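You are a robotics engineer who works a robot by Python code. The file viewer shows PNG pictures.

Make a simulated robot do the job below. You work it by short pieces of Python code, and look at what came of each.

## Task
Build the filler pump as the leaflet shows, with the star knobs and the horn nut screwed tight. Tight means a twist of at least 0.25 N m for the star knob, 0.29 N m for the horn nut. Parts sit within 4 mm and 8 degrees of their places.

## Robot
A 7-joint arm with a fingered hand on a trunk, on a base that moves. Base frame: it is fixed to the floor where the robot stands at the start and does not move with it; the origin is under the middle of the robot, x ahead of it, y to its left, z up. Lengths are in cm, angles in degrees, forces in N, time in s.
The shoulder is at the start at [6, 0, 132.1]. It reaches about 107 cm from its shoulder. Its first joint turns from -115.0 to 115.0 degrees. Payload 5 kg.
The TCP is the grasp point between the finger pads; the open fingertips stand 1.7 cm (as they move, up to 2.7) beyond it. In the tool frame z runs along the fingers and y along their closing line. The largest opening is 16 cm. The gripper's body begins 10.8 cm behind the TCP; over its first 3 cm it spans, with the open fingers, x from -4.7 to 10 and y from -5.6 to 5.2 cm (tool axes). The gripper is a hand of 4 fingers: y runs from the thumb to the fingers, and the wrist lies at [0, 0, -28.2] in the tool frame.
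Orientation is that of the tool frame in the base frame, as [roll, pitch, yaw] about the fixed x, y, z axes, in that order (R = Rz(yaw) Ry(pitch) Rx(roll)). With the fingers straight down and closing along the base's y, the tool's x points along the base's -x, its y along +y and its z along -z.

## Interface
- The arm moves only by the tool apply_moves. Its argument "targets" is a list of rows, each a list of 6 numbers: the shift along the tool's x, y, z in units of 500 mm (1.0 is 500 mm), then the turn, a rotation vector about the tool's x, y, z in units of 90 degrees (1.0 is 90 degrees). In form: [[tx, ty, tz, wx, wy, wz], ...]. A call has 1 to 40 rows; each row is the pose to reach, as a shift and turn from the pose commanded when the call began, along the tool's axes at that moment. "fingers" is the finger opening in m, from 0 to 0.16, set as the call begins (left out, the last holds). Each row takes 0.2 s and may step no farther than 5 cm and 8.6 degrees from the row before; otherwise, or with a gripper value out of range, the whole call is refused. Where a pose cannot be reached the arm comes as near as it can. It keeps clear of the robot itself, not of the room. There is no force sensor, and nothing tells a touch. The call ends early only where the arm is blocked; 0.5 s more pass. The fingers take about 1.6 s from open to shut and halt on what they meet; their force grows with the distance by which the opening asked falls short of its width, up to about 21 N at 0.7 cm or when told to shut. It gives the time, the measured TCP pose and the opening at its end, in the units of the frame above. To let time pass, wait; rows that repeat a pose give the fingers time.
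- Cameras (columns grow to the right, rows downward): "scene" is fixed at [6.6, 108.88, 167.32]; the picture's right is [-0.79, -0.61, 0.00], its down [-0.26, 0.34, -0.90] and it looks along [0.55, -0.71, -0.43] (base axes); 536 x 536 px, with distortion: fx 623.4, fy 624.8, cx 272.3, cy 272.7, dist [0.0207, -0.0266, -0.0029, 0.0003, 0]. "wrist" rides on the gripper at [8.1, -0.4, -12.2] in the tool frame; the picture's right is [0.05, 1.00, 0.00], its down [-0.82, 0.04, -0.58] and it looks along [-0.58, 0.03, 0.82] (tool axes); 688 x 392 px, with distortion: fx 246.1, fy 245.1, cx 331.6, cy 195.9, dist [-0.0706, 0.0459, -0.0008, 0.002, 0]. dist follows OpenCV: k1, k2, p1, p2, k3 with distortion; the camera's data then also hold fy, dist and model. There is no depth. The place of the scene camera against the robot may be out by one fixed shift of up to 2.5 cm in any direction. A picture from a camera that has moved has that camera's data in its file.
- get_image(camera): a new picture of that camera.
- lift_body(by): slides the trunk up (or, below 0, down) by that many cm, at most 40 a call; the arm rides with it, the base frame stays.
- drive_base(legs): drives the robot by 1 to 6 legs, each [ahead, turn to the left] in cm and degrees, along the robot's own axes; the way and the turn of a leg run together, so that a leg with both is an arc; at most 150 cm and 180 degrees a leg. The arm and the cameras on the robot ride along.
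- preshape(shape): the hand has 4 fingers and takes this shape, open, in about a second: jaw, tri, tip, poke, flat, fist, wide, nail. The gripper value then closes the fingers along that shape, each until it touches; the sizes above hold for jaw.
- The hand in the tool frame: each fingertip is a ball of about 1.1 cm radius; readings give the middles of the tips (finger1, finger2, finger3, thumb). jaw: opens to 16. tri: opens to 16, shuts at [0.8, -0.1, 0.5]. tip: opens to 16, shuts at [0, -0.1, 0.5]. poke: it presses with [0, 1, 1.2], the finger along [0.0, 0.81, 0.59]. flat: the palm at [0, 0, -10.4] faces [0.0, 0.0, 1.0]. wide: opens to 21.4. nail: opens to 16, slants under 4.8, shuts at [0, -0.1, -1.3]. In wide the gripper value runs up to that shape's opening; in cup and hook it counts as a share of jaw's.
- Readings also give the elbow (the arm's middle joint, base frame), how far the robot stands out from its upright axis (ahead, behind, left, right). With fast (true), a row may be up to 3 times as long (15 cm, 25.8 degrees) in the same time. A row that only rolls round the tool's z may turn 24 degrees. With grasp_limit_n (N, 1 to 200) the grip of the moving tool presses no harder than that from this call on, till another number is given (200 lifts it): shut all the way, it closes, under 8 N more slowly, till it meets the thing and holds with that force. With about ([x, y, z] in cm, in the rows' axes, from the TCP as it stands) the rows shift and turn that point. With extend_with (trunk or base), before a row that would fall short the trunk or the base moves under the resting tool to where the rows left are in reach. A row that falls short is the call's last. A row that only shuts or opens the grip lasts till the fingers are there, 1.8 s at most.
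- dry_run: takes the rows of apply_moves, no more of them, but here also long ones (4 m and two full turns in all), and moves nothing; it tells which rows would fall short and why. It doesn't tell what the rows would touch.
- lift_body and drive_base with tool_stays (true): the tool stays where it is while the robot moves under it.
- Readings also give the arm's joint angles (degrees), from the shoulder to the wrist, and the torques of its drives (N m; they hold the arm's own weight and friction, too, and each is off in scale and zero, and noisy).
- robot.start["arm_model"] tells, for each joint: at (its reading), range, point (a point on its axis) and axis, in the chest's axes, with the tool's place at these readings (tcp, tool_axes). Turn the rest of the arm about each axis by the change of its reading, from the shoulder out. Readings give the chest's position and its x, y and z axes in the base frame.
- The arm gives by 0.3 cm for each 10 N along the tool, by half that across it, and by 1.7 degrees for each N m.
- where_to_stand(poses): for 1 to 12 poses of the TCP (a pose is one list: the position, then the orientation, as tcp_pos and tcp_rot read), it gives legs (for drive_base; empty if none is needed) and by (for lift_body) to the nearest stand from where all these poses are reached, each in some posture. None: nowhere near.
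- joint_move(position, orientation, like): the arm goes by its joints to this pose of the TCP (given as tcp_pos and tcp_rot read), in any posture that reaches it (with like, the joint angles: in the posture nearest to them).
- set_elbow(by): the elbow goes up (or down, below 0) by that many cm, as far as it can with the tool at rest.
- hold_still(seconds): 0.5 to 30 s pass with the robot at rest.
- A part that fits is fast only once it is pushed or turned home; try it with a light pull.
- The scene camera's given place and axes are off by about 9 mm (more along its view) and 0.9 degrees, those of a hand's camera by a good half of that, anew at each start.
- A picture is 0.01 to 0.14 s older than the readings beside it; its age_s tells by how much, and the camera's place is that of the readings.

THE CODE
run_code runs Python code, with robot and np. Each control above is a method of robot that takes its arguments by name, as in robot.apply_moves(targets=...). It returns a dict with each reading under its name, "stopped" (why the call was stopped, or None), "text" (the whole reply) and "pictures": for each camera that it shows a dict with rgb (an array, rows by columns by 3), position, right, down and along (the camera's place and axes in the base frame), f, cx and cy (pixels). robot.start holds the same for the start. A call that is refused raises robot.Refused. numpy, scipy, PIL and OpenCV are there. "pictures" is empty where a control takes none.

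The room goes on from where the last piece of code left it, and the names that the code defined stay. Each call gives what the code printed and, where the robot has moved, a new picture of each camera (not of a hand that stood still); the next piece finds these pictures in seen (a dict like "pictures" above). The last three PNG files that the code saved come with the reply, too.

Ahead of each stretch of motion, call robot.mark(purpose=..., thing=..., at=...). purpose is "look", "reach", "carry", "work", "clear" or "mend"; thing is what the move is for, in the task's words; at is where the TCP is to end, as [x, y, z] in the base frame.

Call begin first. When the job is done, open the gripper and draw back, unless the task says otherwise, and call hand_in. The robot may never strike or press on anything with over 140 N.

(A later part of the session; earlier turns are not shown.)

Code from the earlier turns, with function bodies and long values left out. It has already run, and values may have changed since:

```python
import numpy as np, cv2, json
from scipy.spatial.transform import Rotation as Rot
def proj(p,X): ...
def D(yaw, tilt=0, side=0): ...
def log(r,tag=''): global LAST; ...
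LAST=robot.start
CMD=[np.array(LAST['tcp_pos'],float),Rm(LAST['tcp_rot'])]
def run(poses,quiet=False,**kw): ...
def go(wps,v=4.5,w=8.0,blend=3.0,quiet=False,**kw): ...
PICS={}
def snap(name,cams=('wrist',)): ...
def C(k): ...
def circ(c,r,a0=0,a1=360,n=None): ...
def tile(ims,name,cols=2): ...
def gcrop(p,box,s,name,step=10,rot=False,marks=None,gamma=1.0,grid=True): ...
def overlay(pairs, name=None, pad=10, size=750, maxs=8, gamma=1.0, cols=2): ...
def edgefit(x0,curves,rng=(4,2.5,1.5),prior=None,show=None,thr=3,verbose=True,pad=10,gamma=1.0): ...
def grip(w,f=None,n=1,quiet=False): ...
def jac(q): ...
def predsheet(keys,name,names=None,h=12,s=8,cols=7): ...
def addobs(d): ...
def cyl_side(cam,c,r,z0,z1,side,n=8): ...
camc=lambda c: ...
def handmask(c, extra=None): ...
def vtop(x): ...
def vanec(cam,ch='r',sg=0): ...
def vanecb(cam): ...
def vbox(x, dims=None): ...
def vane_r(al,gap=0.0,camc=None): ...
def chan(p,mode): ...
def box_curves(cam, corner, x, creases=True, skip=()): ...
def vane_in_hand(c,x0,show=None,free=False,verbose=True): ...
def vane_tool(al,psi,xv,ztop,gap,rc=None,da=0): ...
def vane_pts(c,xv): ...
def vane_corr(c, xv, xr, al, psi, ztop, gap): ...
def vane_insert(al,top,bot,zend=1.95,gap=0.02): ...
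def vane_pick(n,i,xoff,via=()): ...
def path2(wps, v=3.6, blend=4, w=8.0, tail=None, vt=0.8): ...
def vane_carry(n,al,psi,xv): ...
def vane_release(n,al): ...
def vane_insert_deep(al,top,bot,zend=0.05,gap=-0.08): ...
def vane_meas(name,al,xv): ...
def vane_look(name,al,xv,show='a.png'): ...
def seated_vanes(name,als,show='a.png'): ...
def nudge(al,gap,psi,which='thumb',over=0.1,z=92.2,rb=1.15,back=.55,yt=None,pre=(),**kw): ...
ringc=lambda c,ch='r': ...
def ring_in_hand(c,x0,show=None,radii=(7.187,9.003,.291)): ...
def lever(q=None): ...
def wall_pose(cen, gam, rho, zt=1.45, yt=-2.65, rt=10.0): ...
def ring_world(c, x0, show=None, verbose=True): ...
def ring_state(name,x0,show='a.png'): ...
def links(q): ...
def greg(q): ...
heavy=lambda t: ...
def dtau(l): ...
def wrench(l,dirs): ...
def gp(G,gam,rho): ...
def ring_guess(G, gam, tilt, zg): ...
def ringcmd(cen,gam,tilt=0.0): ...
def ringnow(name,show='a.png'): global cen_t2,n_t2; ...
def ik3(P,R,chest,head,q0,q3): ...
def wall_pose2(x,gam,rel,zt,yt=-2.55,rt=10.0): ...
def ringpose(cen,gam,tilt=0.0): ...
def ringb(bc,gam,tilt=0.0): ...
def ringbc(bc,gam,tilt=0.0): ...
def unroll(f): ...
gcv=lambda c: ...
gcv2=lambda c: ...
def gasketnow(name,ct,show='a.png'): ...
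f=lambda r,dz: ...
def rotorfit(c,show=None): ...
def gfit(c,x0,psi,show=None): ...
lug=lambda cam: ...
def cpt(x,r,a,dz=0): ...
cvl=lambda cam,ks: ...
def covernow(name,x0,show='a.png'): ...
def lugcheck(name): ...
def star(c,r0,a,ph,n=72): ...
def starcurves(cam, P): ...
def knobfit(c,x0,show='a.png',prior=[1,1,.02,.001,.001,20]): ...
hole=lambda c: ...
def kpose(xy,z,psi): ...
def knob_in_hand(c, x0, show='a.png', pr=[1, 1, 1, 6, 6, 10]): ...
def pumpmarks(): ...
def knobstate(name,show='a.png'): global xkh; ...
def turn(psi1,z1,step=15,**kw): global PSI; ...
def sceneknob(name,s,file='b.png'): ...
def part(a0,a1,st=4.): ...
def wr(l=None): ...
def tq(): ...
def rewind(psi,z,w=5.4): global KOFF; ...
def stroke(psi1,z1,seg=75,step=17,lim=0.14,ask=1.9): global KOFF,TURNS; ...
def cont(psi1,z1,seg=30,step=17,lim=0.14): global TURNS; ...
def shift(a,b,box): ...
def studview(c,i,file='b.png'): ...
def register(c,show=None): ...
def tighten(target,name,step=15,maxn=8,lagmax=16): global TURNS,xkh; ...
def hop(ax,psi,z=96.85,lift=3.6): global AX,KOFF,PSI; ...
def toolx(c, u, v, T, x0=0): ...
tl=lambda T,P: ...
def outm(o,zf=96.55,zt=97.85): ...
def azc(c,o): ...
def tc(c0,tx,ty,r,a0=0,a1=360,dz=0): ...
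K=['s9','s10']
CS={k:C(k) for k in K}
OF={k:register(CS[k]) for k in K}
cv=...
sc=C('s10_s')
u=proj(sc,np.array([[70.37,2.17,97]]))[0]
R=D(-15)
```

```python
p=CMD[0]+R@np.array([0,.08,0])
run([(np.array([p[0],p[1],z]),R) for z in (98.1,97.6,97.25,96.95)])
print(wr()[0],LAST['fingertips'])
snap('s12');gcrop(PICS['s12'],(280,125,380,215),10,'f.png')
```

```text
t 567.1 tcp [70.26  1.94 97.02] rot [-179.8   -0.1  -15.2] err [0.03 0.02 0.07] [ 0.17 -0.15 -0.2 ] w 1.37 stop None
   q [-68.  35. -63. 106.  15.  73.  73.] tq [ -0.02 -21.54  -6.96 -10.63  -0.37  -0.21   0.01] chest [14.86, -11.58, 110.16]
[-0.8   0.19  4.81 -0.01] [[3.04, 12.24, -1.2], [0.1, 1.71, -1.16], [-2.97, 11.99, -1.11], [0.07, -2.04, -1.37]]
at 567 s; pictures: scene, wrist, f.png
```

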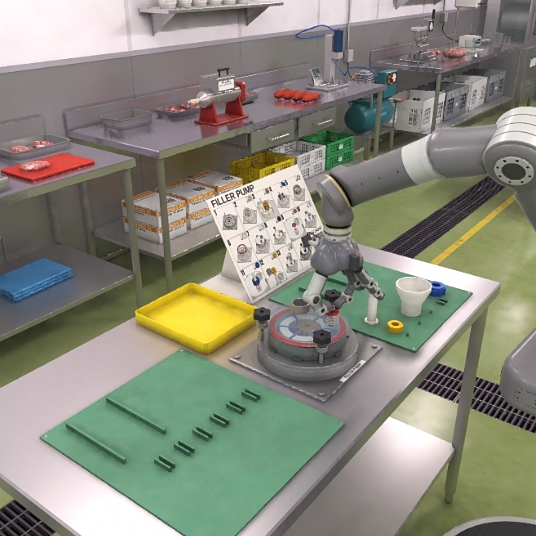

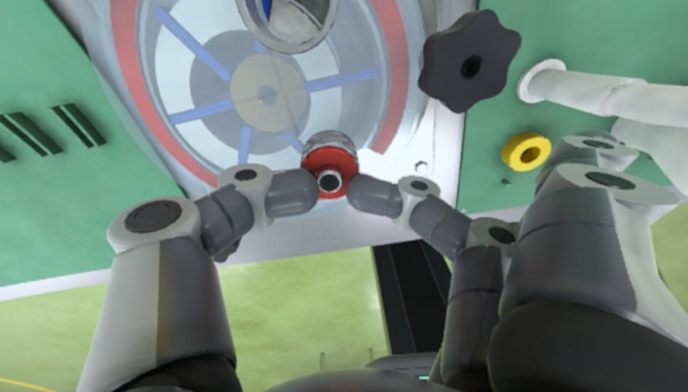

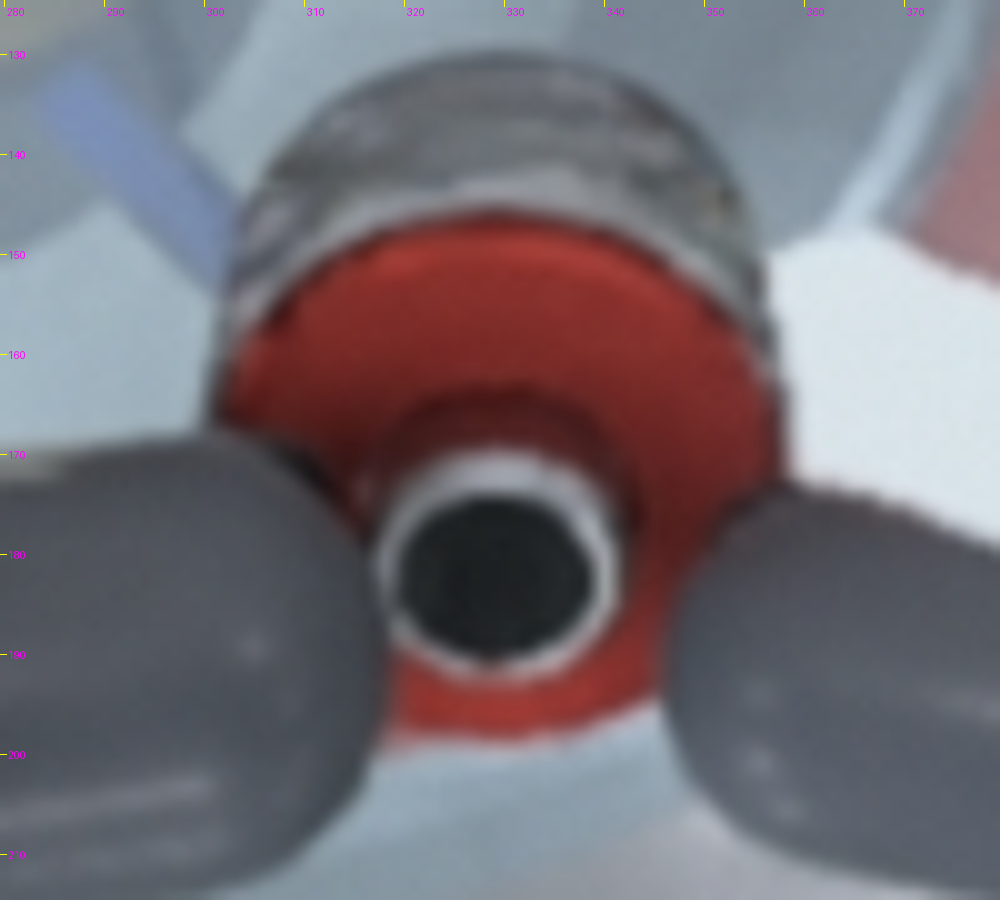

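```python
c=C('s12');of=register(c)
x=edgefit([70.37,2.15,96.8,0,0,1.70],[(c,lambda x:tc(x[:3]+of,x[3],x[4],x[5],-85,55),'r',-1),(c,lambda x:tc(x[:3]+of,x[3],x[4],x[5],145,190),'rg',-1)],prior=[.03,.03,1,50,50,.02],rng=(3,1.5))
tile([gcrop(PICS['s11'],(495,40,688,170),6,None,gamma=1.8),gcrop(PICS['s10'],(480,0,688,120),6,None,gamma=1.8)],'f.png',1)
u=proj(C('s10_s'),np.array([[69.62,-16.82,91]]))[0]
gcrop(PICS['s10_s'],(u[0]-25,u[1]-32,u[0]+85,u[1]+38),12,'g.png',gamma=1.6)
```

```text
fit [0.09, -0.106, 0.032] n [29, 23, 41, 59] med 0.31
fit [70.369, 2.178, 96.739, 2.722, 4.01, 1.649] n [25, 8] med 0.14
at 567 s; pictures: f.png, g.png
```

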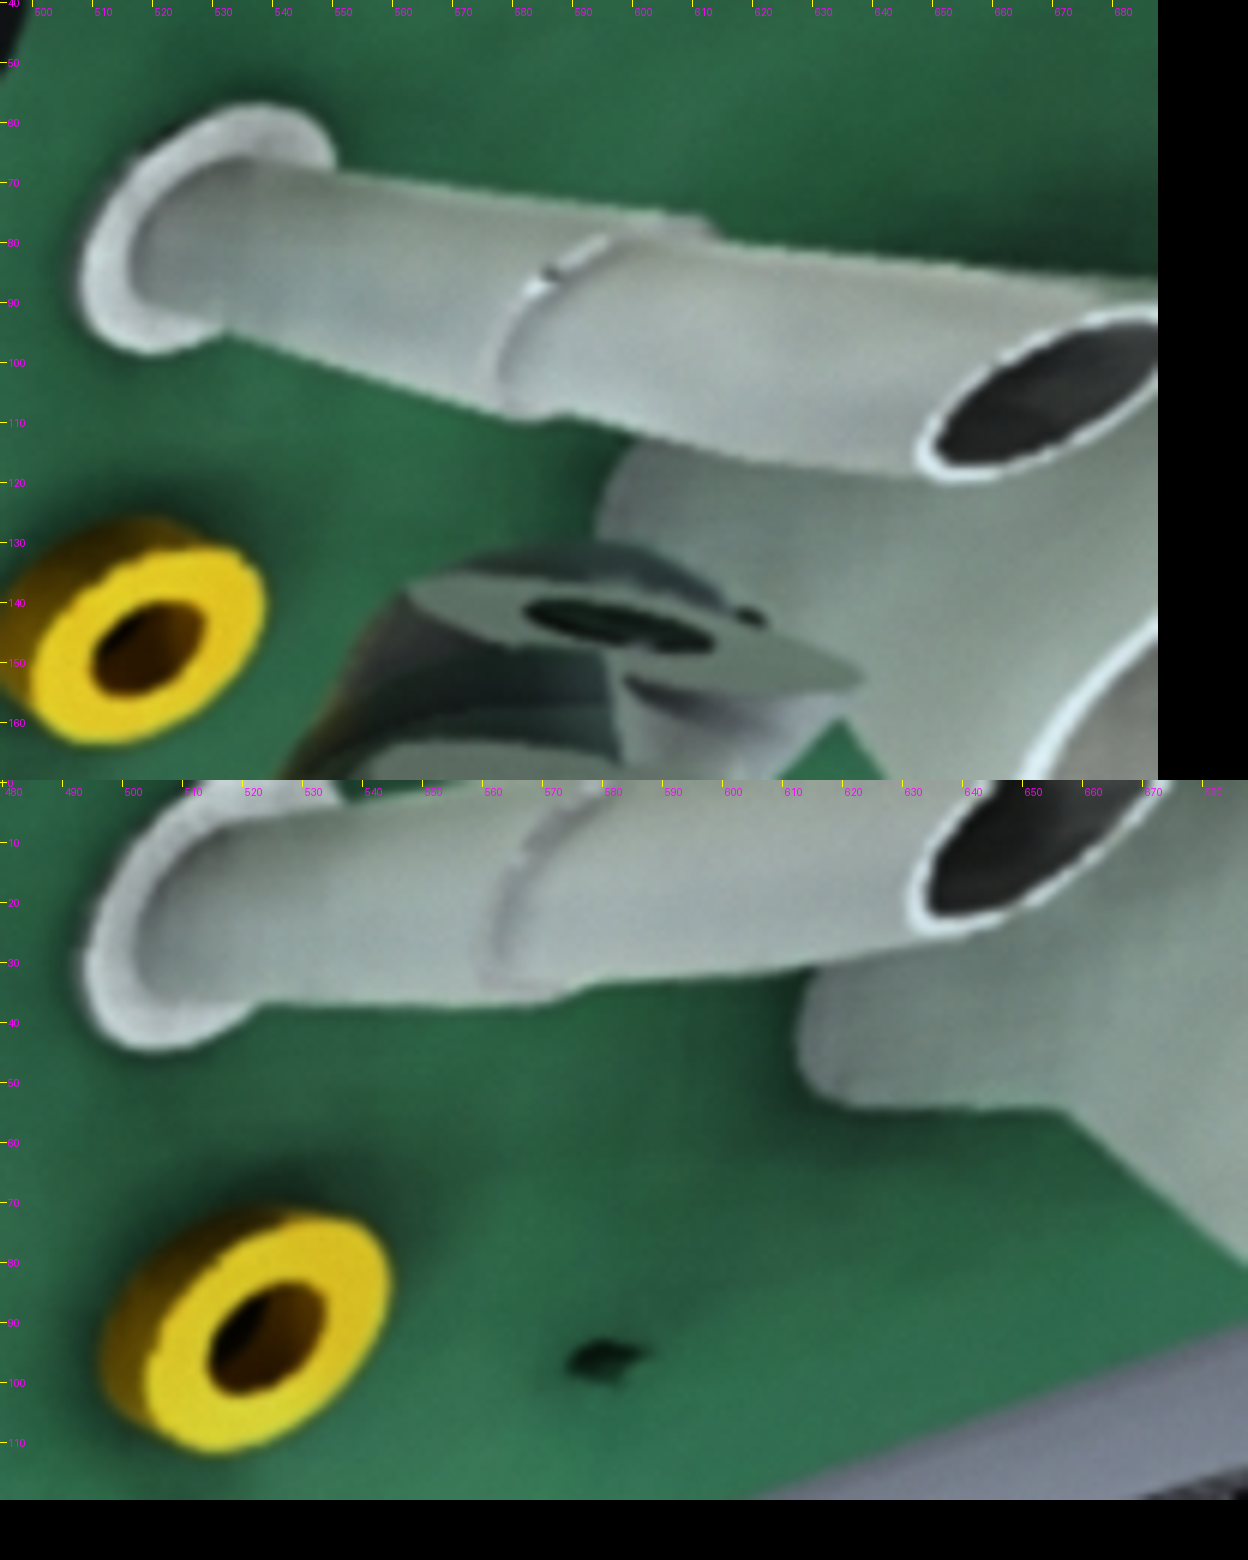

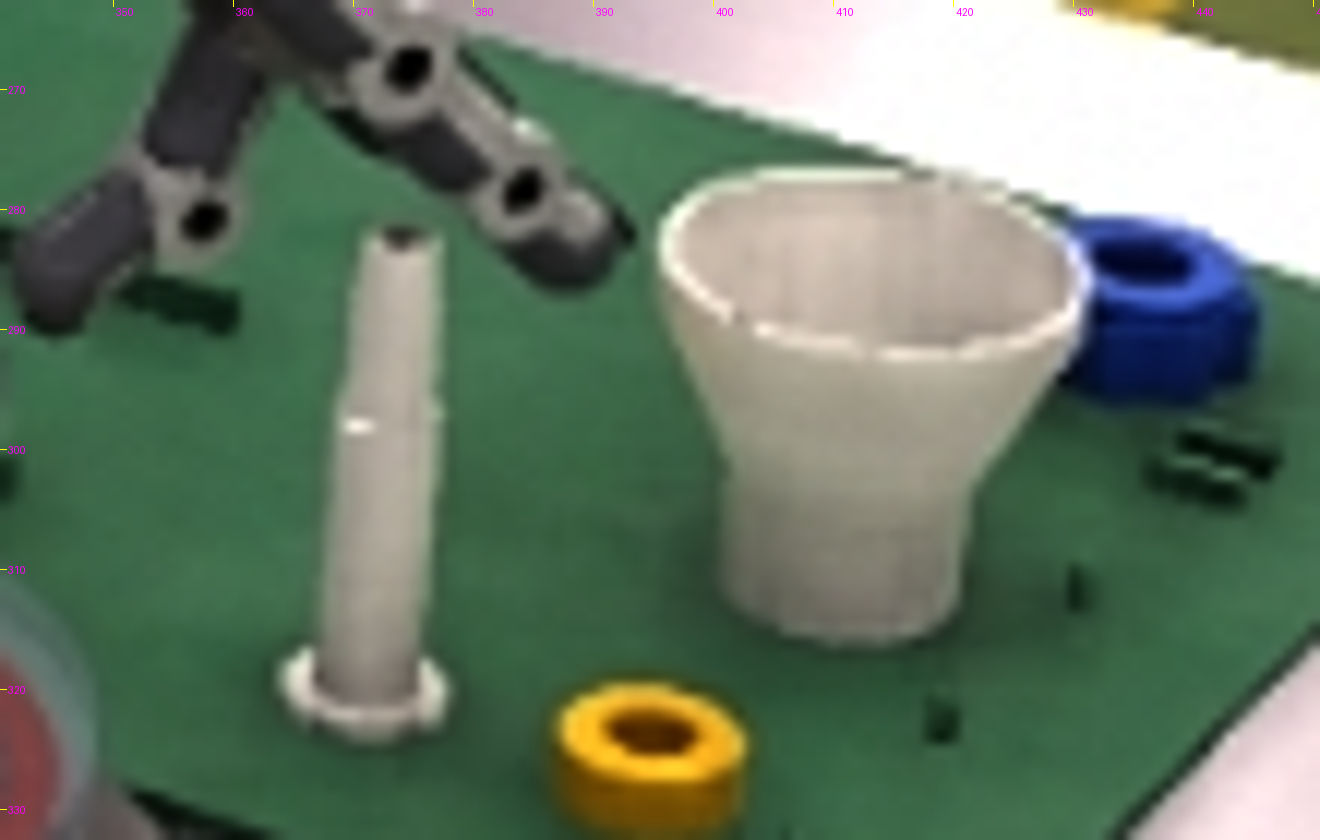

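```python
tile([gcrop(PICS[k],(0,0,688,392),1.1,None,grid=False) for k in ['lA','lB','k1a','k1f']],'f.png',2)
```

```text
at 567 s; pictures: f.png
```

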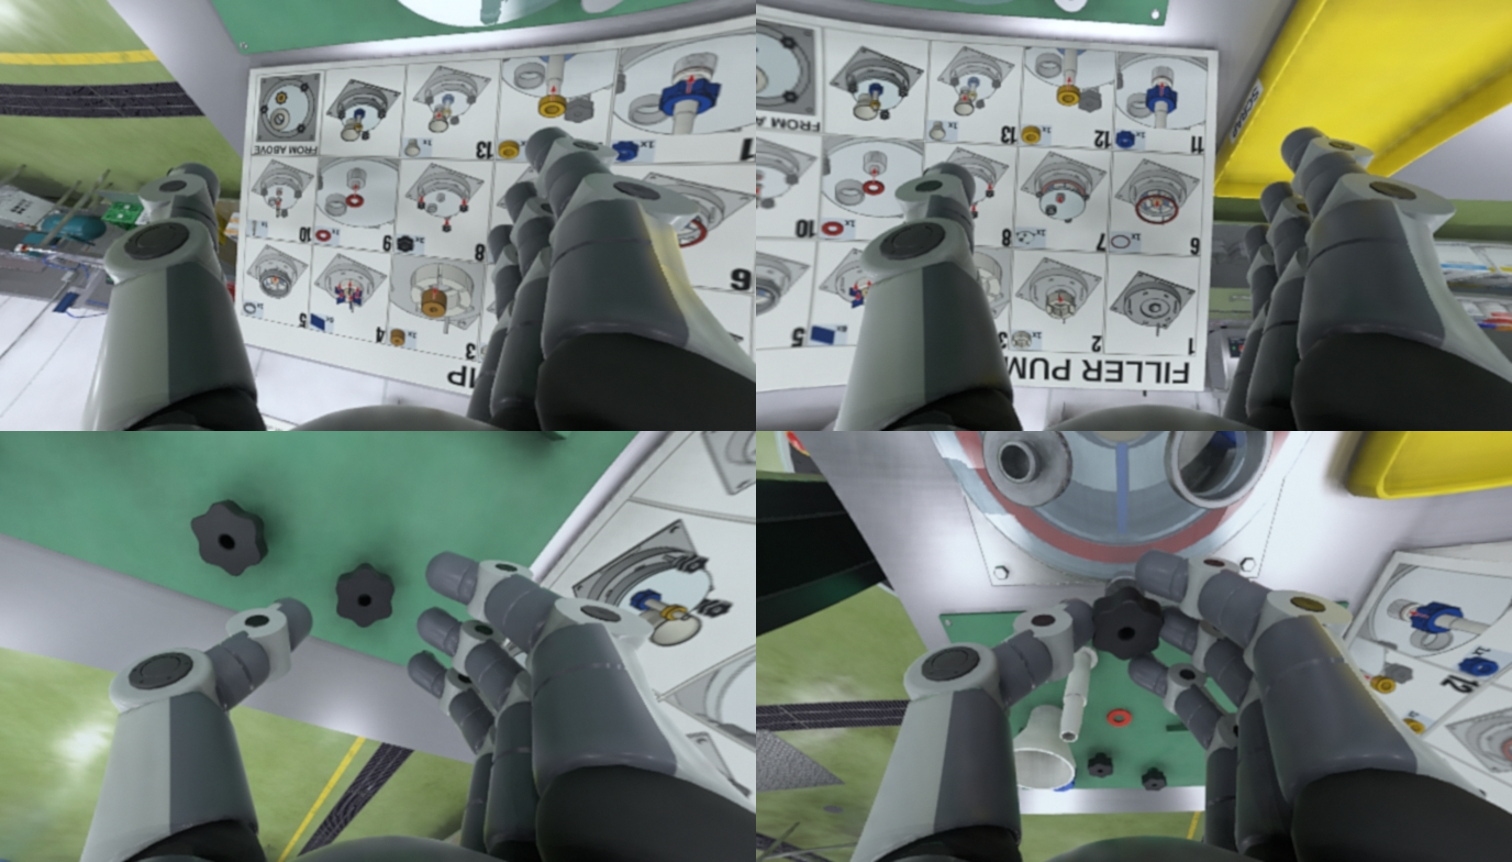

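```python
HN=np.array([69.62,-16.82])
prs=[]
for k in ['s11','s10','s5','k1f','k1v','k1u','k2g','d2','k3a','k2a','k1a','s4','d1','cv1']:
    cc=C(k);u=proj(cc,np.array([[*HN,85.8],[*HN,96.57]]));print(k,u.round().ravel(),cc['position'].round(1))
def sil(c,xy,z0,z1,r0,r1,side,n=12):
    d=np.array(xy)-c['position'][:2];L=np.linalg.norm(d);d=d/L;nn=np.array([-d[1],d[0]])*side
    out=[]
    for t in np.linspace(0,1,n):
        r=r0+(r1-r0)*t;s=r/L;p=np.array(xy)+r*(nn*np.sqrt(1-s*s)-d*s);out.append([*p,z0+(z1-z0)*t])
    return np.array(out)
def hornm(c,xy,z0=85.5): return [circ([*xy,z0+.3],1.65),circ([*xy,z0+7],1.1),circ([*xy,z0+11.05],.8)]+[sil(c,xy,z0+.3,z0+7,1.1,1.1,s) for s in(1,-1)]+[sil(c,xy,z0+7,z0+11,.95,.8,s) for s in(1,-1)]
overlay([(C(k),hornm(C(k),HN)) for k in ['s11','s5','k1f','d2']],'f.png',gamma=1.5)
```

```text
s11 [527.  80. 668. 108.] [ 77.5   0.6 110.9]
s10 [515.  23. 654.   8.] [ 77.2  -1.2 113.6]
s5 [526.  17. 708. -11.] [ 76.8  -1.3 112. ]
k1f [296. 206. 284. 277.] [ 74.5   2.2 110.5]
k1v [379. 211. 399. 288.] [ 79.9  -0.  109. ]
k1u [247. 189. 210. 265.] [ 70.9   1.2 109. ]
k2g [ 87. 204. -53. 289.] [ 77.  17. 109.]
d2 [302.  90. 286. 128.] [ 72.5 -12.  110.8]
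k3a [     499.    -1499. -8520486. 59147927.] [ 69.1 -29.6 104.6]
k2a [  4554. -59989.  -2338.  28061.] [ 75.4 -34.5 104.6]
k1a [-1065433. -4296051.     2556.     7300.] [ 84.7 -34.9 104.4]
s4 [197. 185.  94. 309.] [ 81.1 -27.2 102.7]
d1 [309. 260. 304. 331.] [ 75.2  12.5 110.8]
cv1 [269. 275. 261. 380.] [ 94.6 -20.5 104.6]
at 567 s; pictures: f.png
```

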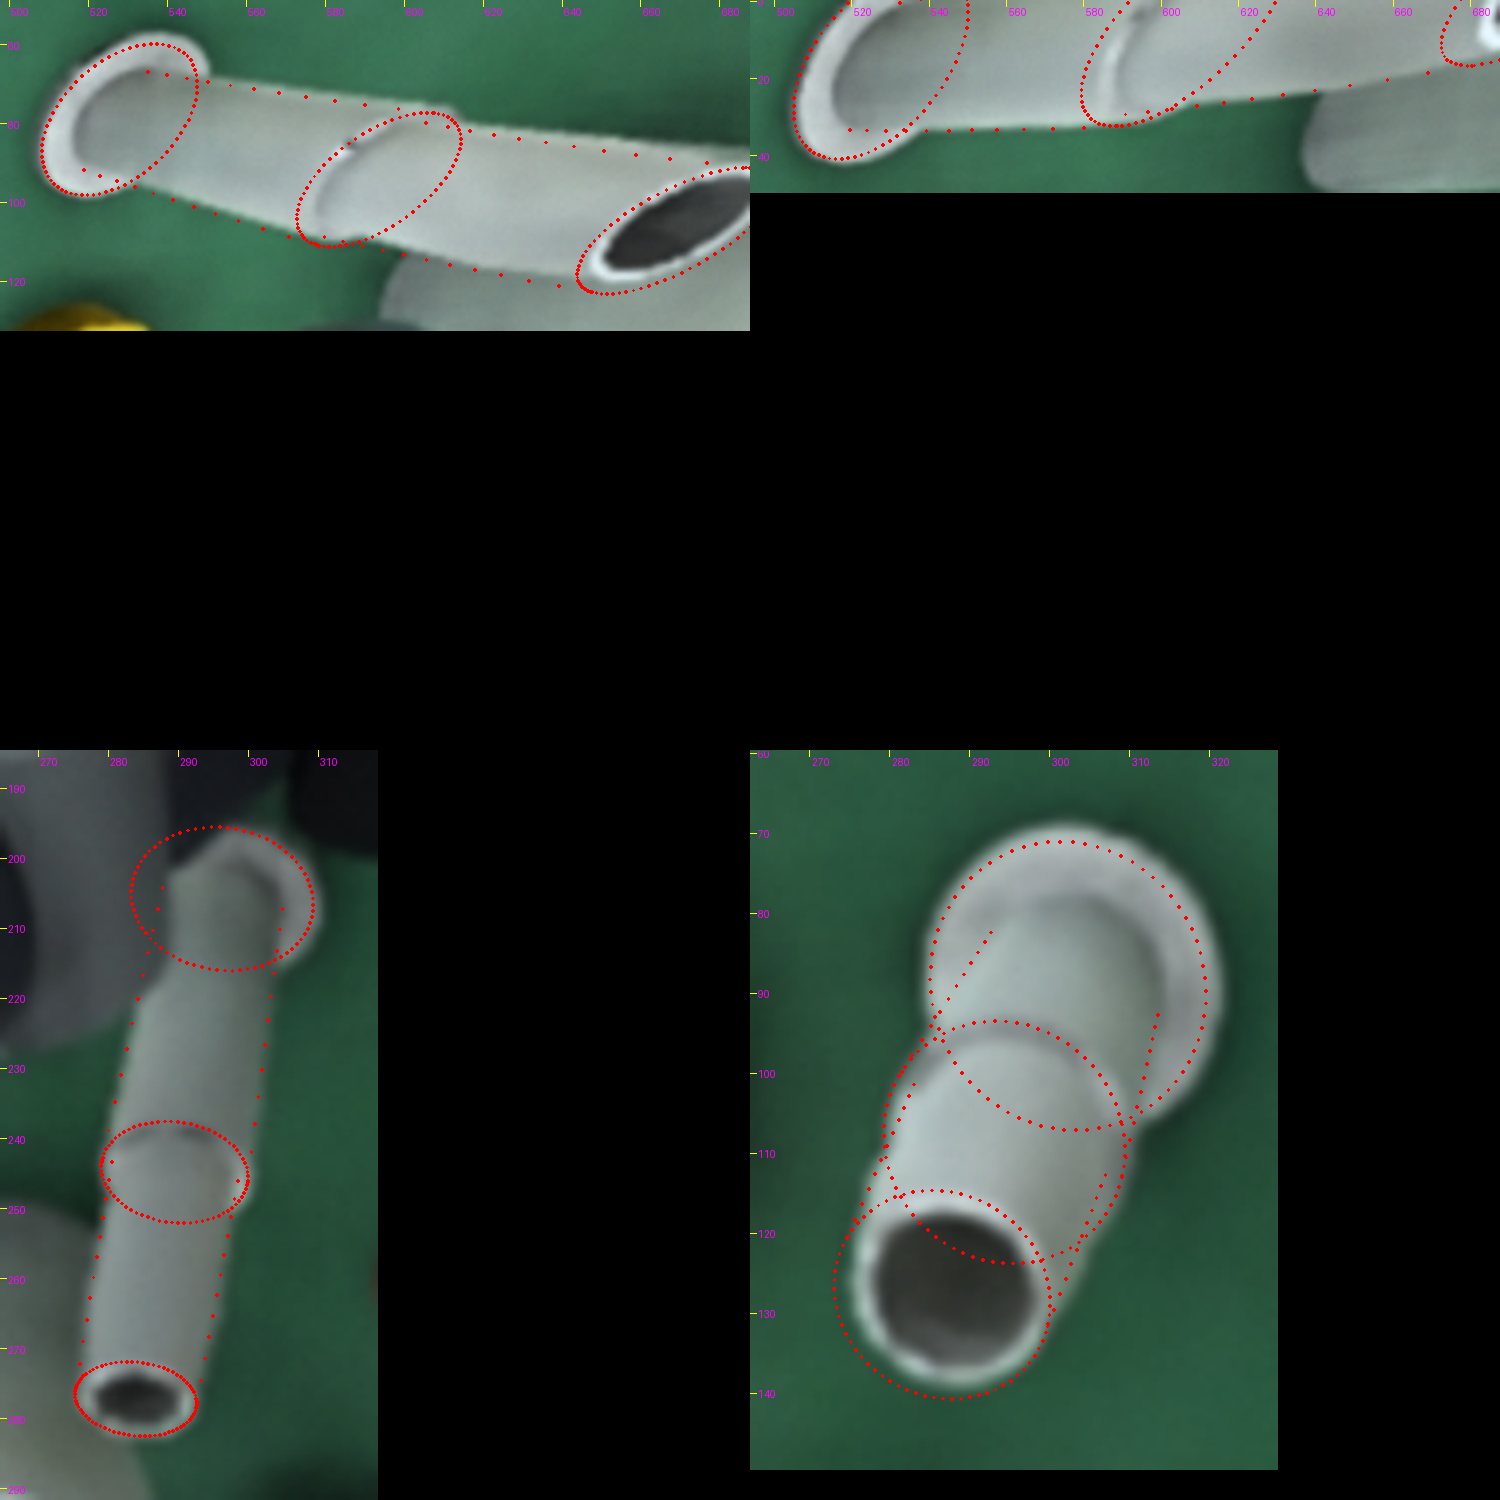

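```python
HN=np.array([69.70,-16.80])
robot.mark(purpose='clear',thing='small red seal',at=[70.2,2,101.3])
go([(CMD[0]+np.array([0,0,4.4]),R)],v=2.4,blend=1.5,quiet=True,fingers=0.03)
snap('s13',('wrist','scene'))
robot.mark(purpose='reach',thing='horn',at=[69.7,-16.8,91.5])
log(robot.preshape(shape='jaw'))
R=D(45)
run(path2([([*HN,101.0],R),([*HN,99.3],R)],v=3.0,blend=3,vt=0.9),fingers=0.05)
print(LAST['fingertips'])
snap('h1',('wrist','scene'))
overlay([(C('h1'),hornm(C('h1'),HN))],'f.png',gamma=1.5)
gcrop(PICS['s13'],(280,90,380,180),7,'g.png')
```

```text
t 571.7 tcp [ 69.66 -16.83  99.4 ] rot [179.9  -0.2  45.1] err [-0.04 -0.03  0.1 ] [ 0.07 -0.21  0.1 ] w 5.07 stop None
   q [-42.  22. -51. 109.   2.  69.   3.] tq [  0.08 -20.01  -3.98 -11.76  -0.33  -0.21   0.04] chest [14.89, -11.58, 110.12]
[[3.08, 3.5, 0.59], [-0.01, 3.57, 0.63], [-2.97, 3.54, 0.59], [0.02, -3.75, 0.34]]
at 572 s; pictures: scene, wrist, f.png, g.png
```

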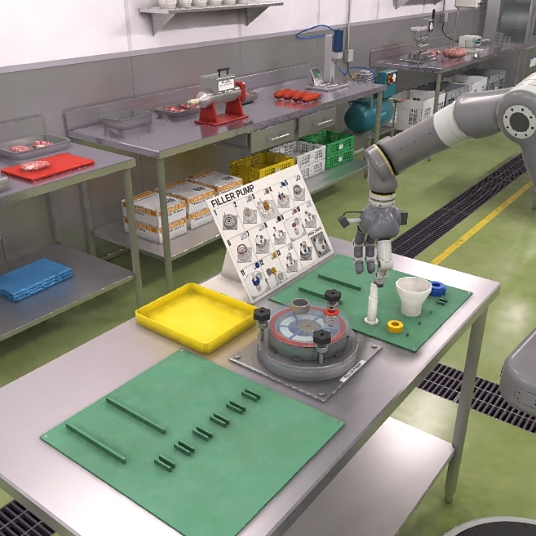

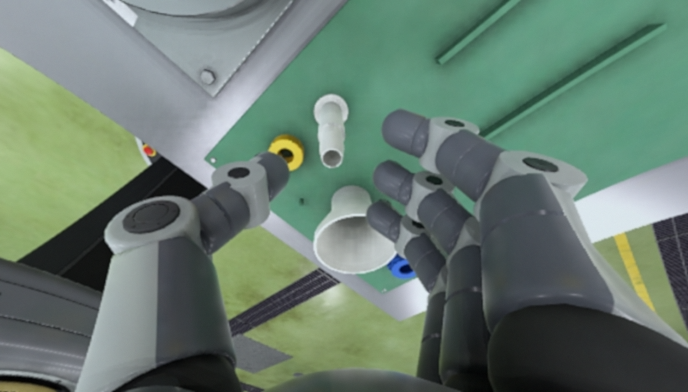

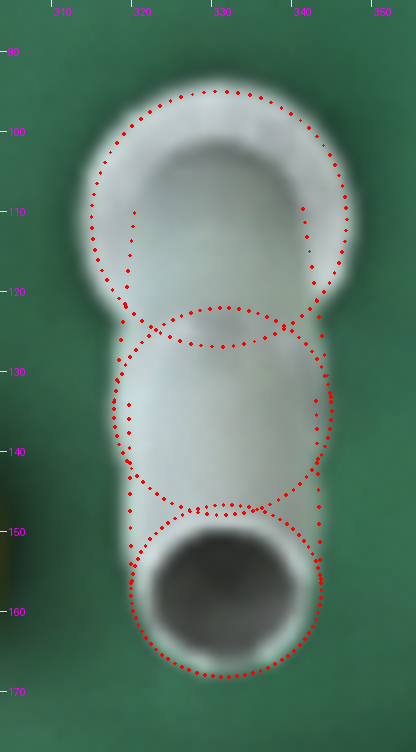

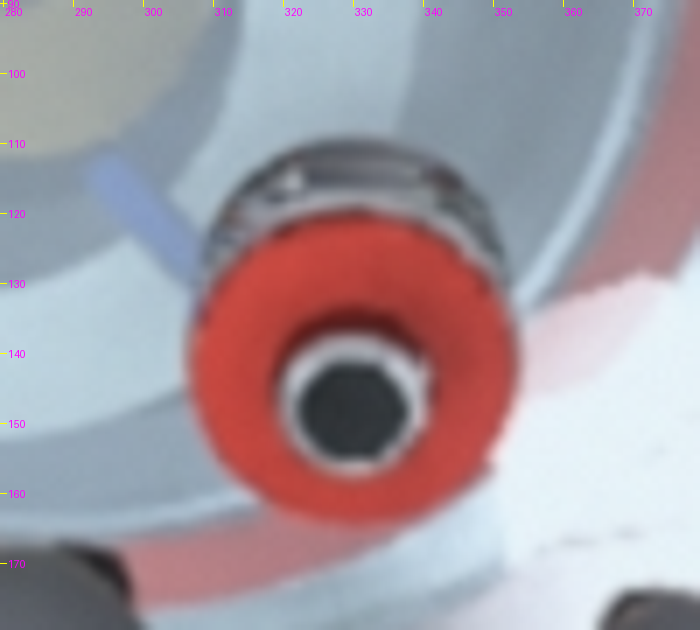

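```python
c=C('h1')
x=edgefit([*HN,1.75,.58],[(c,lambda x:circ([x[0],x[1],85.75],x[2],45-110,45+110),'r',-1),(c,lambda x:circ([x[0],x[1],96.55],x[3]),'lum',1)],rng=(3,1.5))
T=PICS['h1']['tcp'];print('horn in tool',T[1].T@(np.array([x[0],x[1],91])-T[0]))
tg=np.array([x[0],x[1],91.3])+(CMD[0]-T[0])*np.array([1,1,0])-R@np.array([0,0.05,0])
run(path2([(tg+np.array([0,0,1.5]),R),(tg,R)],v=2.4,blend=2,vt=.8),fingers=0.036)
print(LAST['fingertips'])
snap('h2');c=C('h2');T=PICS['h2']['tcp']
x=edgefit([*x[:2],1.75,.58],[(c,lambda x:circ([x[0],x[1],85.75],x[2],45-110,45+110),'r',-1),(c,lambda x:circ([x[0],x[1],96.55],x[3]),'lum',1)],rng=(3,1.5),show='f.png')
print('horn in tool',T[1].T@(np.array([x[0],x[1],90.8])-T[0]))
```

```text
fit [69.677, -16.792, 1.769, 0.582] n [44, 72] med 0.1
horn in tool [ 0.01 -0.03  8.4 ]
t 573.4 tcp [ 69.67 -16.66  91.41] rot [180.   -0.1  45.1] err [-0.01  0.07  0.11] [ 0.07 -0.07  0.1 ] w 3.47 stop None
   q [-37.  29. -46. 112.  12.  58.   2.] tq [  0.52 -22.1   -4.52 -10.37  -0.29  -0.18   0.04] chest [14.87, -11.58, 110.11]
[[3.0, 2.9, 0.68], [0.0, 2.87, 0.59], [-2.98, 2.67, 0.71], [-0.03, -3.11, 0.35]]
fit [69.72, -16.818, 1.77, 0.603] n [44, 72] med 0.12
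horn in tool [-0.08  0.15  0.61]
at 573 s; pictures: scene, wrist, f.png
```

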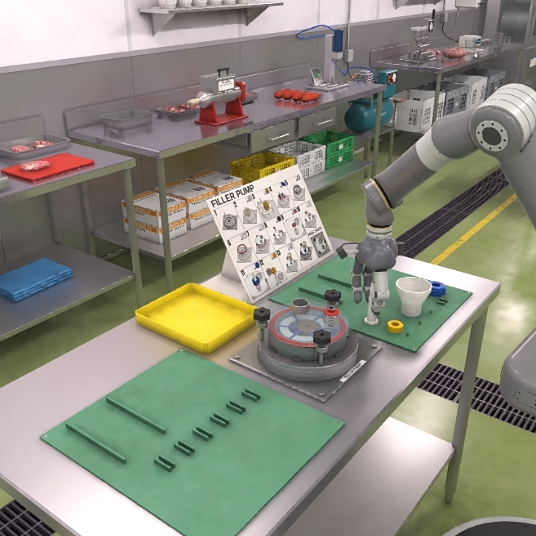

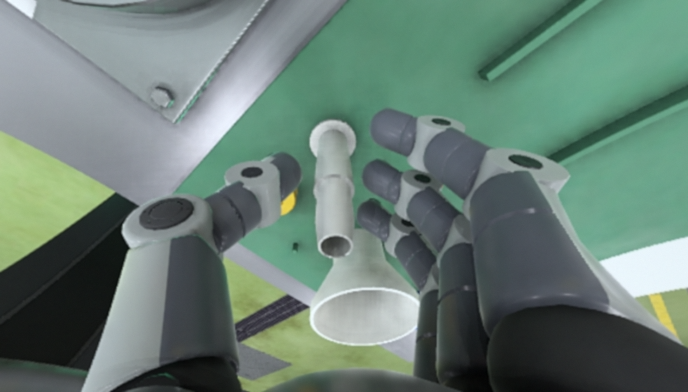

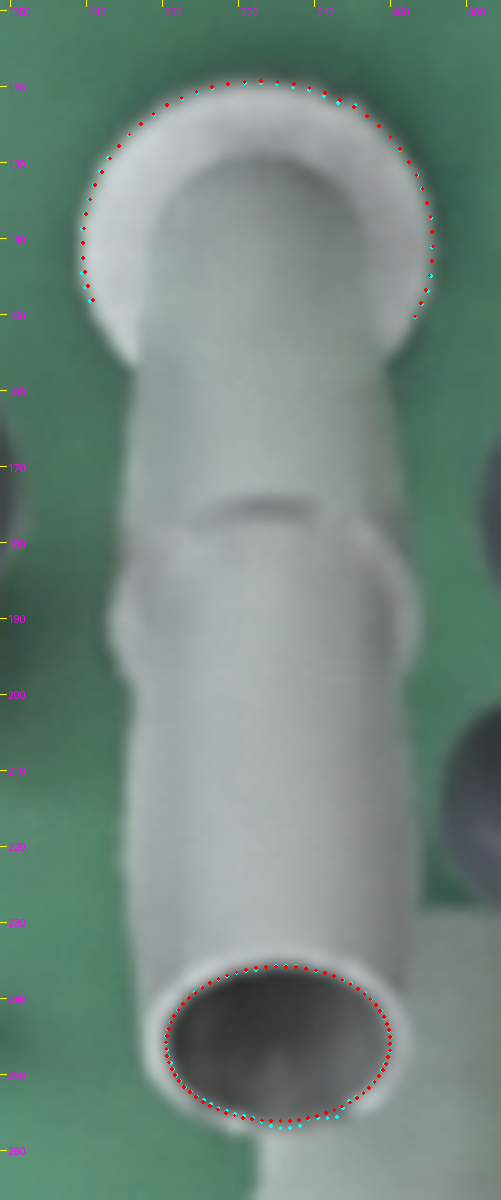

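```python
run([(CMD[0]+R@np.array([-.06,0,0]),R)],quiet=True,fingers=0.012,grasp_limit_n=10) if False else None
grip(1.2,10,n=2)
snap('h3')
def hornfit(k,x0,show=None,rng=(3,1.5),top=True):
    # pose of the horn in the tool frame: x,y at the flange's underside, z of it, tilt dx/dz, dy/dz
    c=C(k);T=PICS[k]['tcp']
    def P(x,h,r,a0=0,a1=360):
        ax=np.array([x[3],x[4],1.]);ax/=np.linalg.norm(ax);e1=np.cross([0,1,0],ax);e1/=np.linalg.norm(e1);e2=-np.cross(ax,e1)
        th=np.radians(np.linspace(a0,a1,max(6,int((a1-a0)/5))))
        return tl(T,np.array(x[:3])-h*ax+r*(np.cos(th)[:,None]*e1+np.sin(th)[:,None]*e2))
    cv=[(c,lambda x:P(x,.25,1.77,-30,110),'r',-1),(c,lambda x:P(x,11.05,.595),'lum',1)]
    return edgefit(x0,cv,prior=[1,1,.02,.2,.2],rng=rng,show=show),P
HP,_=hornfit('h3',[-.08,.15,5.91,0,0],'f.png',rng=(6,3,1.5))
```

```text
t 574.9 tcp [ 69.68 -16.66  91.42] rot [180.   -0.2  45. ] err [-0.    0.07  0.12] [ 0.14 -0.14 -0.  ] w 1.82 stop None
   q [-37.  29. -46. 113.  12.  58.   2.] tq [  0.48 -22.16  -4.54 -10.49  -0.38  -0.01  -0.01] chest [14.87, -11.58, 110.12]
   tips [[3.03, 1.49, 0.4], [-0.05, 2.12, 0.6], [-3.07, 1.44, 0.59], [-0.07, -1.95, 0.32]]
fit [-0.097, -0.006, 5.79, -0.008, -0.053] n [28, 72] med 0.09
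at 575 s; pictures: scene, wrist, f.png
```

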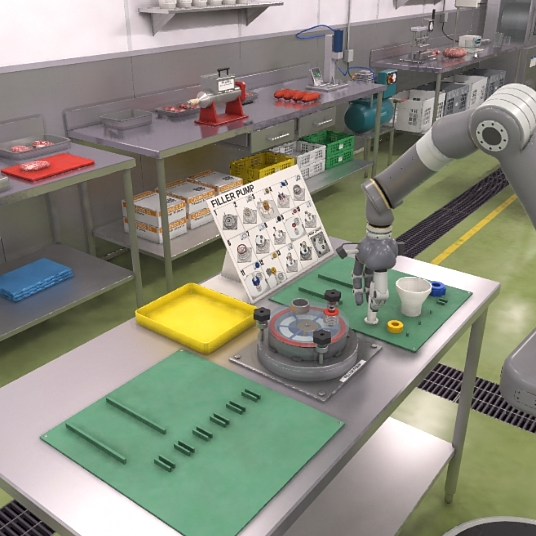

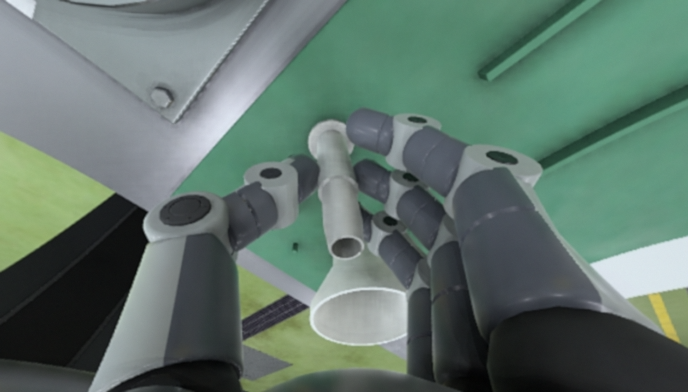

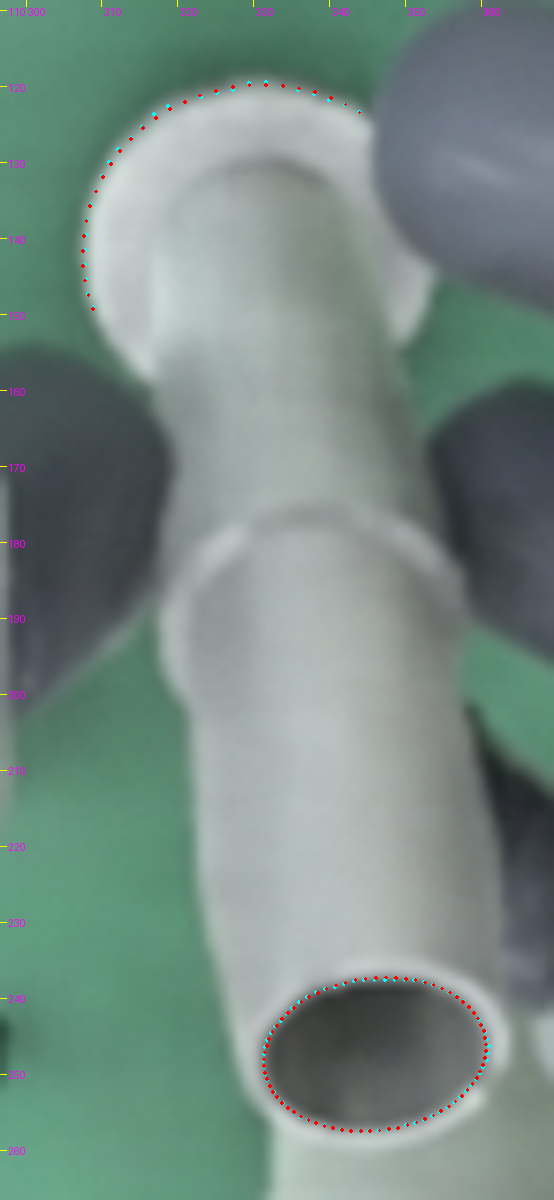

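```python
robot.mark(purpose='carry',thing='horn',at=[70.4,2.2,102.6])
go([(CMD[0]+np.array([0,0,8]),R)],v=2.6,blend=3)
print(LAST['fingertips'])
snap('h4',('wrist','scene'));HP,_=hornfit('h4',HP,'f.png',rng=(4,1.5))
```

```text
t 576.4 tcp [ 69.59 -16.54  99.4 ] rot [180.   -0.2  45. ] err [-0.09  0.19  0.1 ] [ 0.14 -0.14  0.  ] w 1.66 stop None
   q [-42.  22. -51. 109.   1.  69.   4.] tq [  0.41 -19.23  -3.66 -12.36  -0.44  -0.04   0.04] chest [14.88, -11.58, 110.14]
[[3.03, 1.49, 0.4], [-0.01, 2.08, 0.66], [-2.95, 1.31, 0.4], [-0.07, -1.95, 0.32]]
fit [0.074, -0.136, 5.813, -0.002, -0.075] n [28, 72] med 0.09
at 576 s; pictures: scene, wrist, f.png
```

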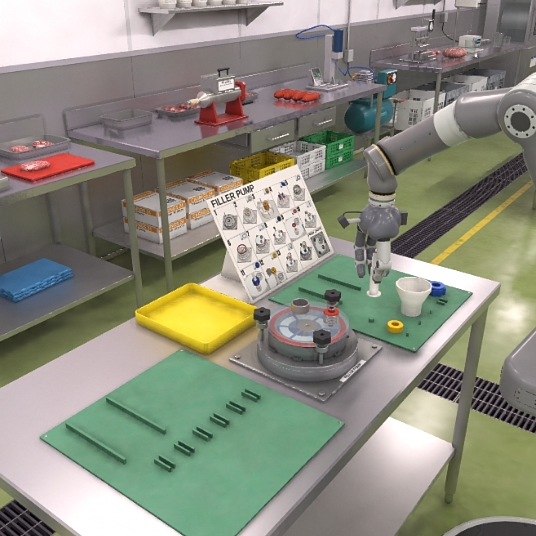

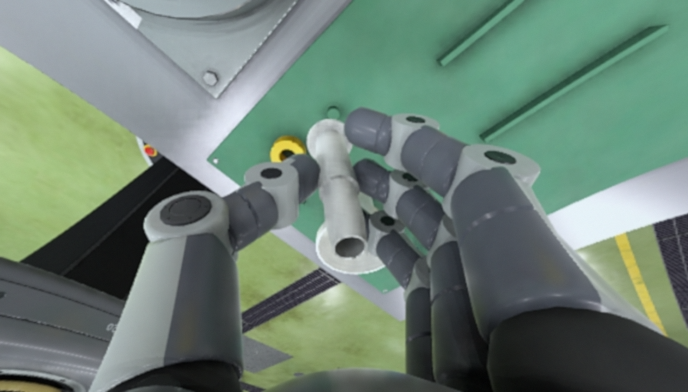

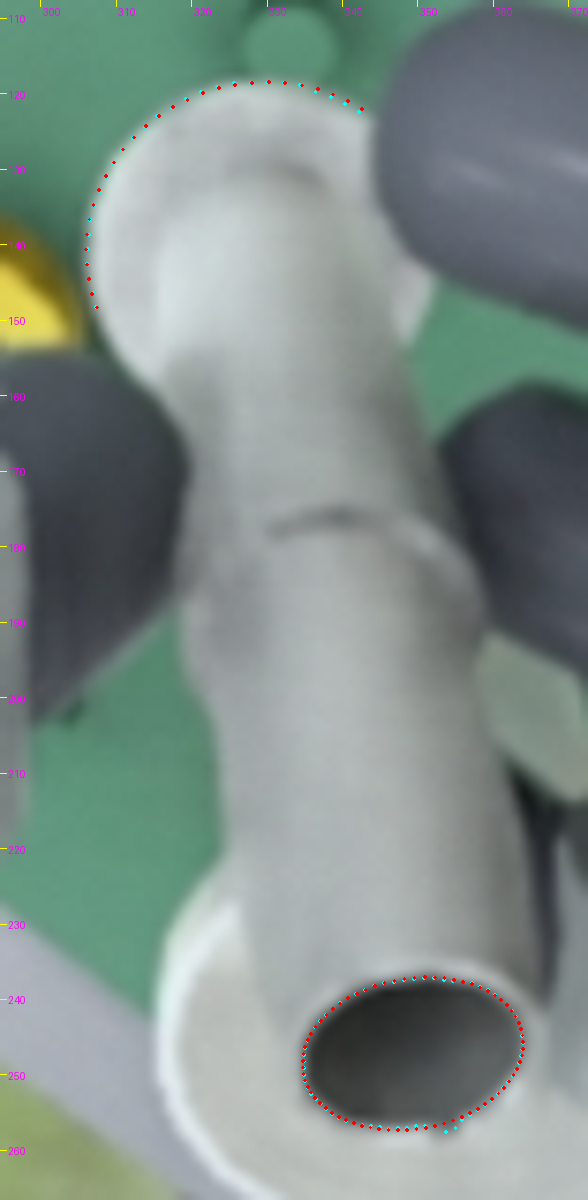

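```python
OUT=np.array([70.37,2.17])
def upright(psi,ax):
    ax=np.array(ax,float);ax/=np.linalg.norm(ax);v=np.cross(ax,[0,0,1]);s=np.linalg.norm(v)
    return D(psi)@Rot.from_rotvec(v/max(s,1e-9)*np.arcsin(s)).as_matrix()
R=upright(55,[HP[3],HP[4],1]);print(R@np.array([HP[3],HP[4],1]))
tg=np.array([*OUT,99.3])-R@HP[:3]
run(path2([([69.7,-16,106.3],D(45)),(tg+np.array([0,0,1.3]),R),(tg,R)],v=3.0,blend=5,vt=.65))
print(LAST['fingertips'])
snap('h5',('wrist','scene'));HP,HPf=hornfit('h5',HP,'f.png',rng=(4,1.5));c=C('h5');of=register(c);T=PICS['h5']['tcp']
print('flange',tl(T,HP[:3]),'axis',T[1]@np.array([HP[3],HP[4],1]),'outlet',OUT+of[:2])
gcrop(PICS['h5'],(280,80,380,170),9,'g.png',gamma=1.3)
```

```text
[ 0. -0. -1.]
t 579.5 tcp [ 69.96   2.46 105.2 ] rot [175.8  -0.4  55. ] err [-0.12  0.19  0.09] [ 0.3  -0.11 -0.  ] w 1.58 stop None
   q [-62.  18. -47. 103.  -9.  73.  22.] tq [  0.48 -20.12  -3.16 -12.92  -0.49  -0.17   0.01] chest [14.83, -11.72, 110.03]
[[3.03, 1.49, 0.4], [0.02, 1.99, 0.68], [-2.95, 1.31, 0.4], [-0.02, -1.98, 0.44]]
fit [0.03, 0.046, 5.813, -0.011, -0.063] n [28, 21] med 0.24
fit [0.034, 0.032, 0.105] n [27, 26, 36, 55] med 0.26
flange [[70.39  2.25 99.41]] axis [ 0.01 -0.01 -1.  ] outlet [70.4  2.2]
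at 579 s; pictures: scene, wrist, f.png, g.png
```

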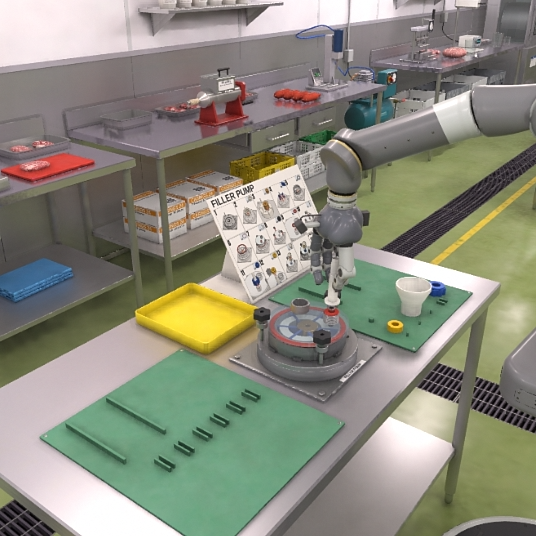

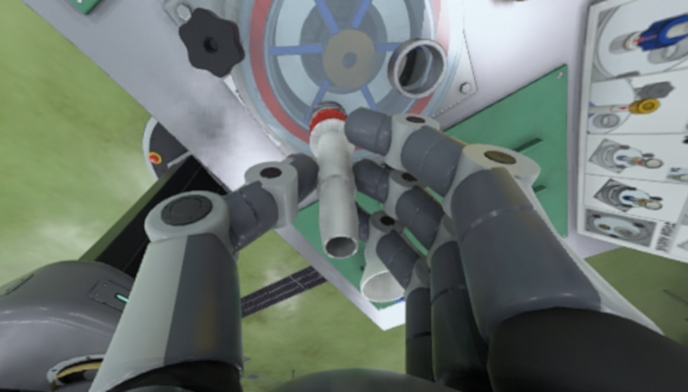

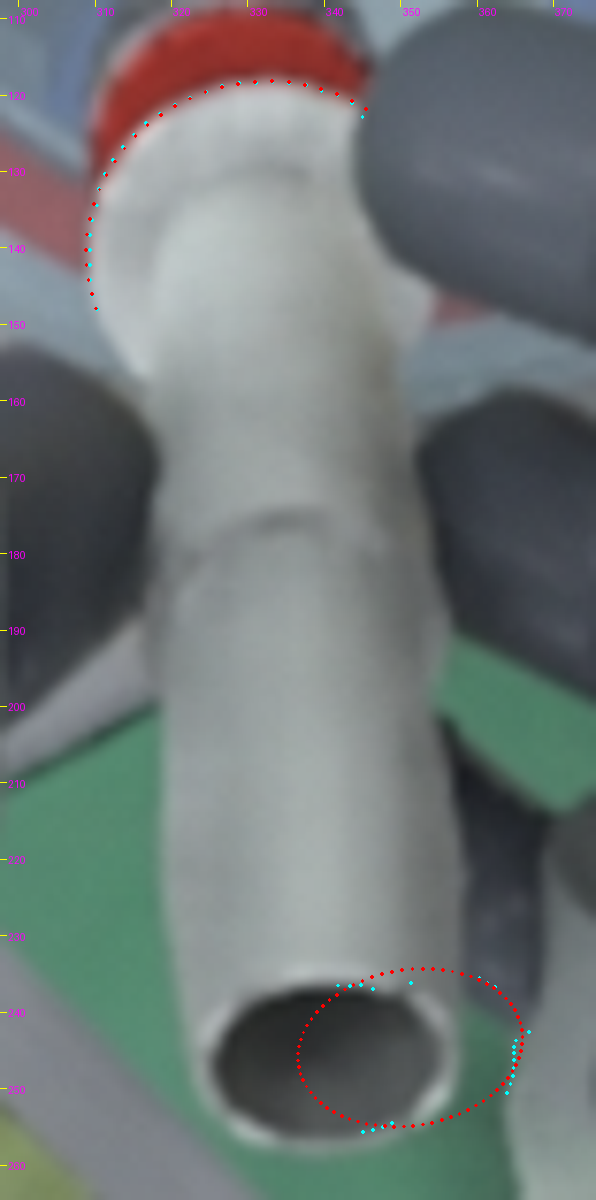

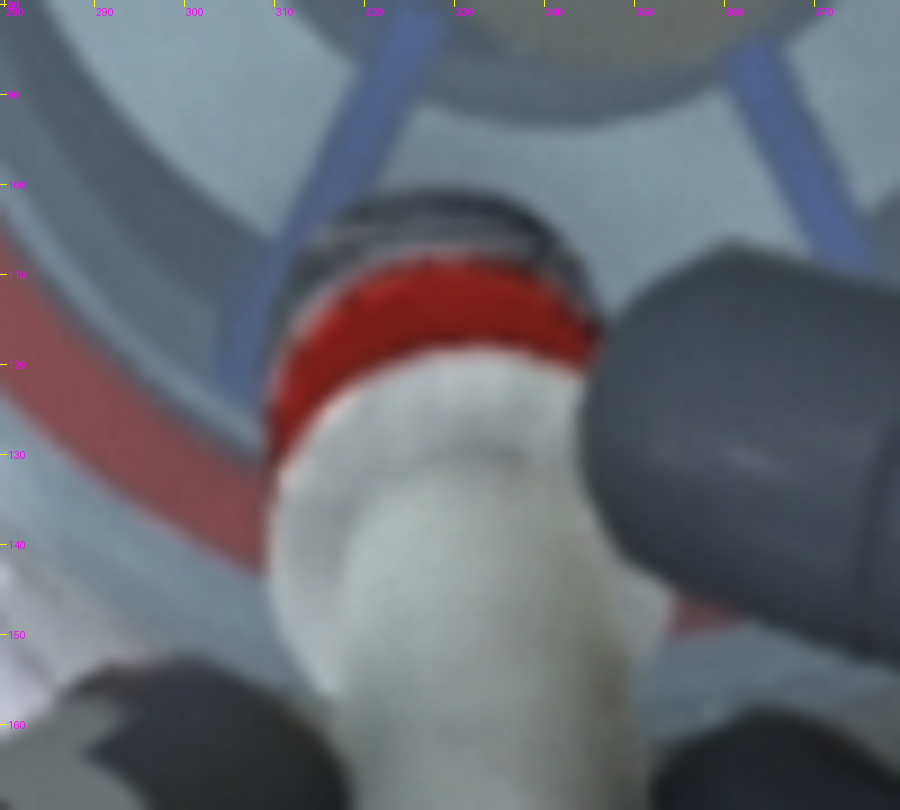

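```python
HP,HPf=hornfit('h5',[.05,.05,5.8,0,-.02],'f.png',rng=(4,1.5))
print('flange',tl(T,HP[:3]),'axis',(T[1]@np.array([HP[3],HP[4],1])).round(3).tolist(),'outlet',OUT+of[:2])
y=edgefit(OUT+of[:2],[(c,lambda y:circ([*y,96.72+of[2]],1.68,55-40,55+90),'rg',-1)],rng=(2,1.5),show='g.png')
```

```text
fit [0.039, 0.063, 5.805, -0.001, -0.022] n [28, 72] med 0.1
flange [[70.41  2.25 99.42]] axis [0.046, -0.025, -0.999] outlet [70.4  2.2]
fit [70.38, 2.269] n [26] med 0.09
at 579 s; pictures: f.png, g.png
```

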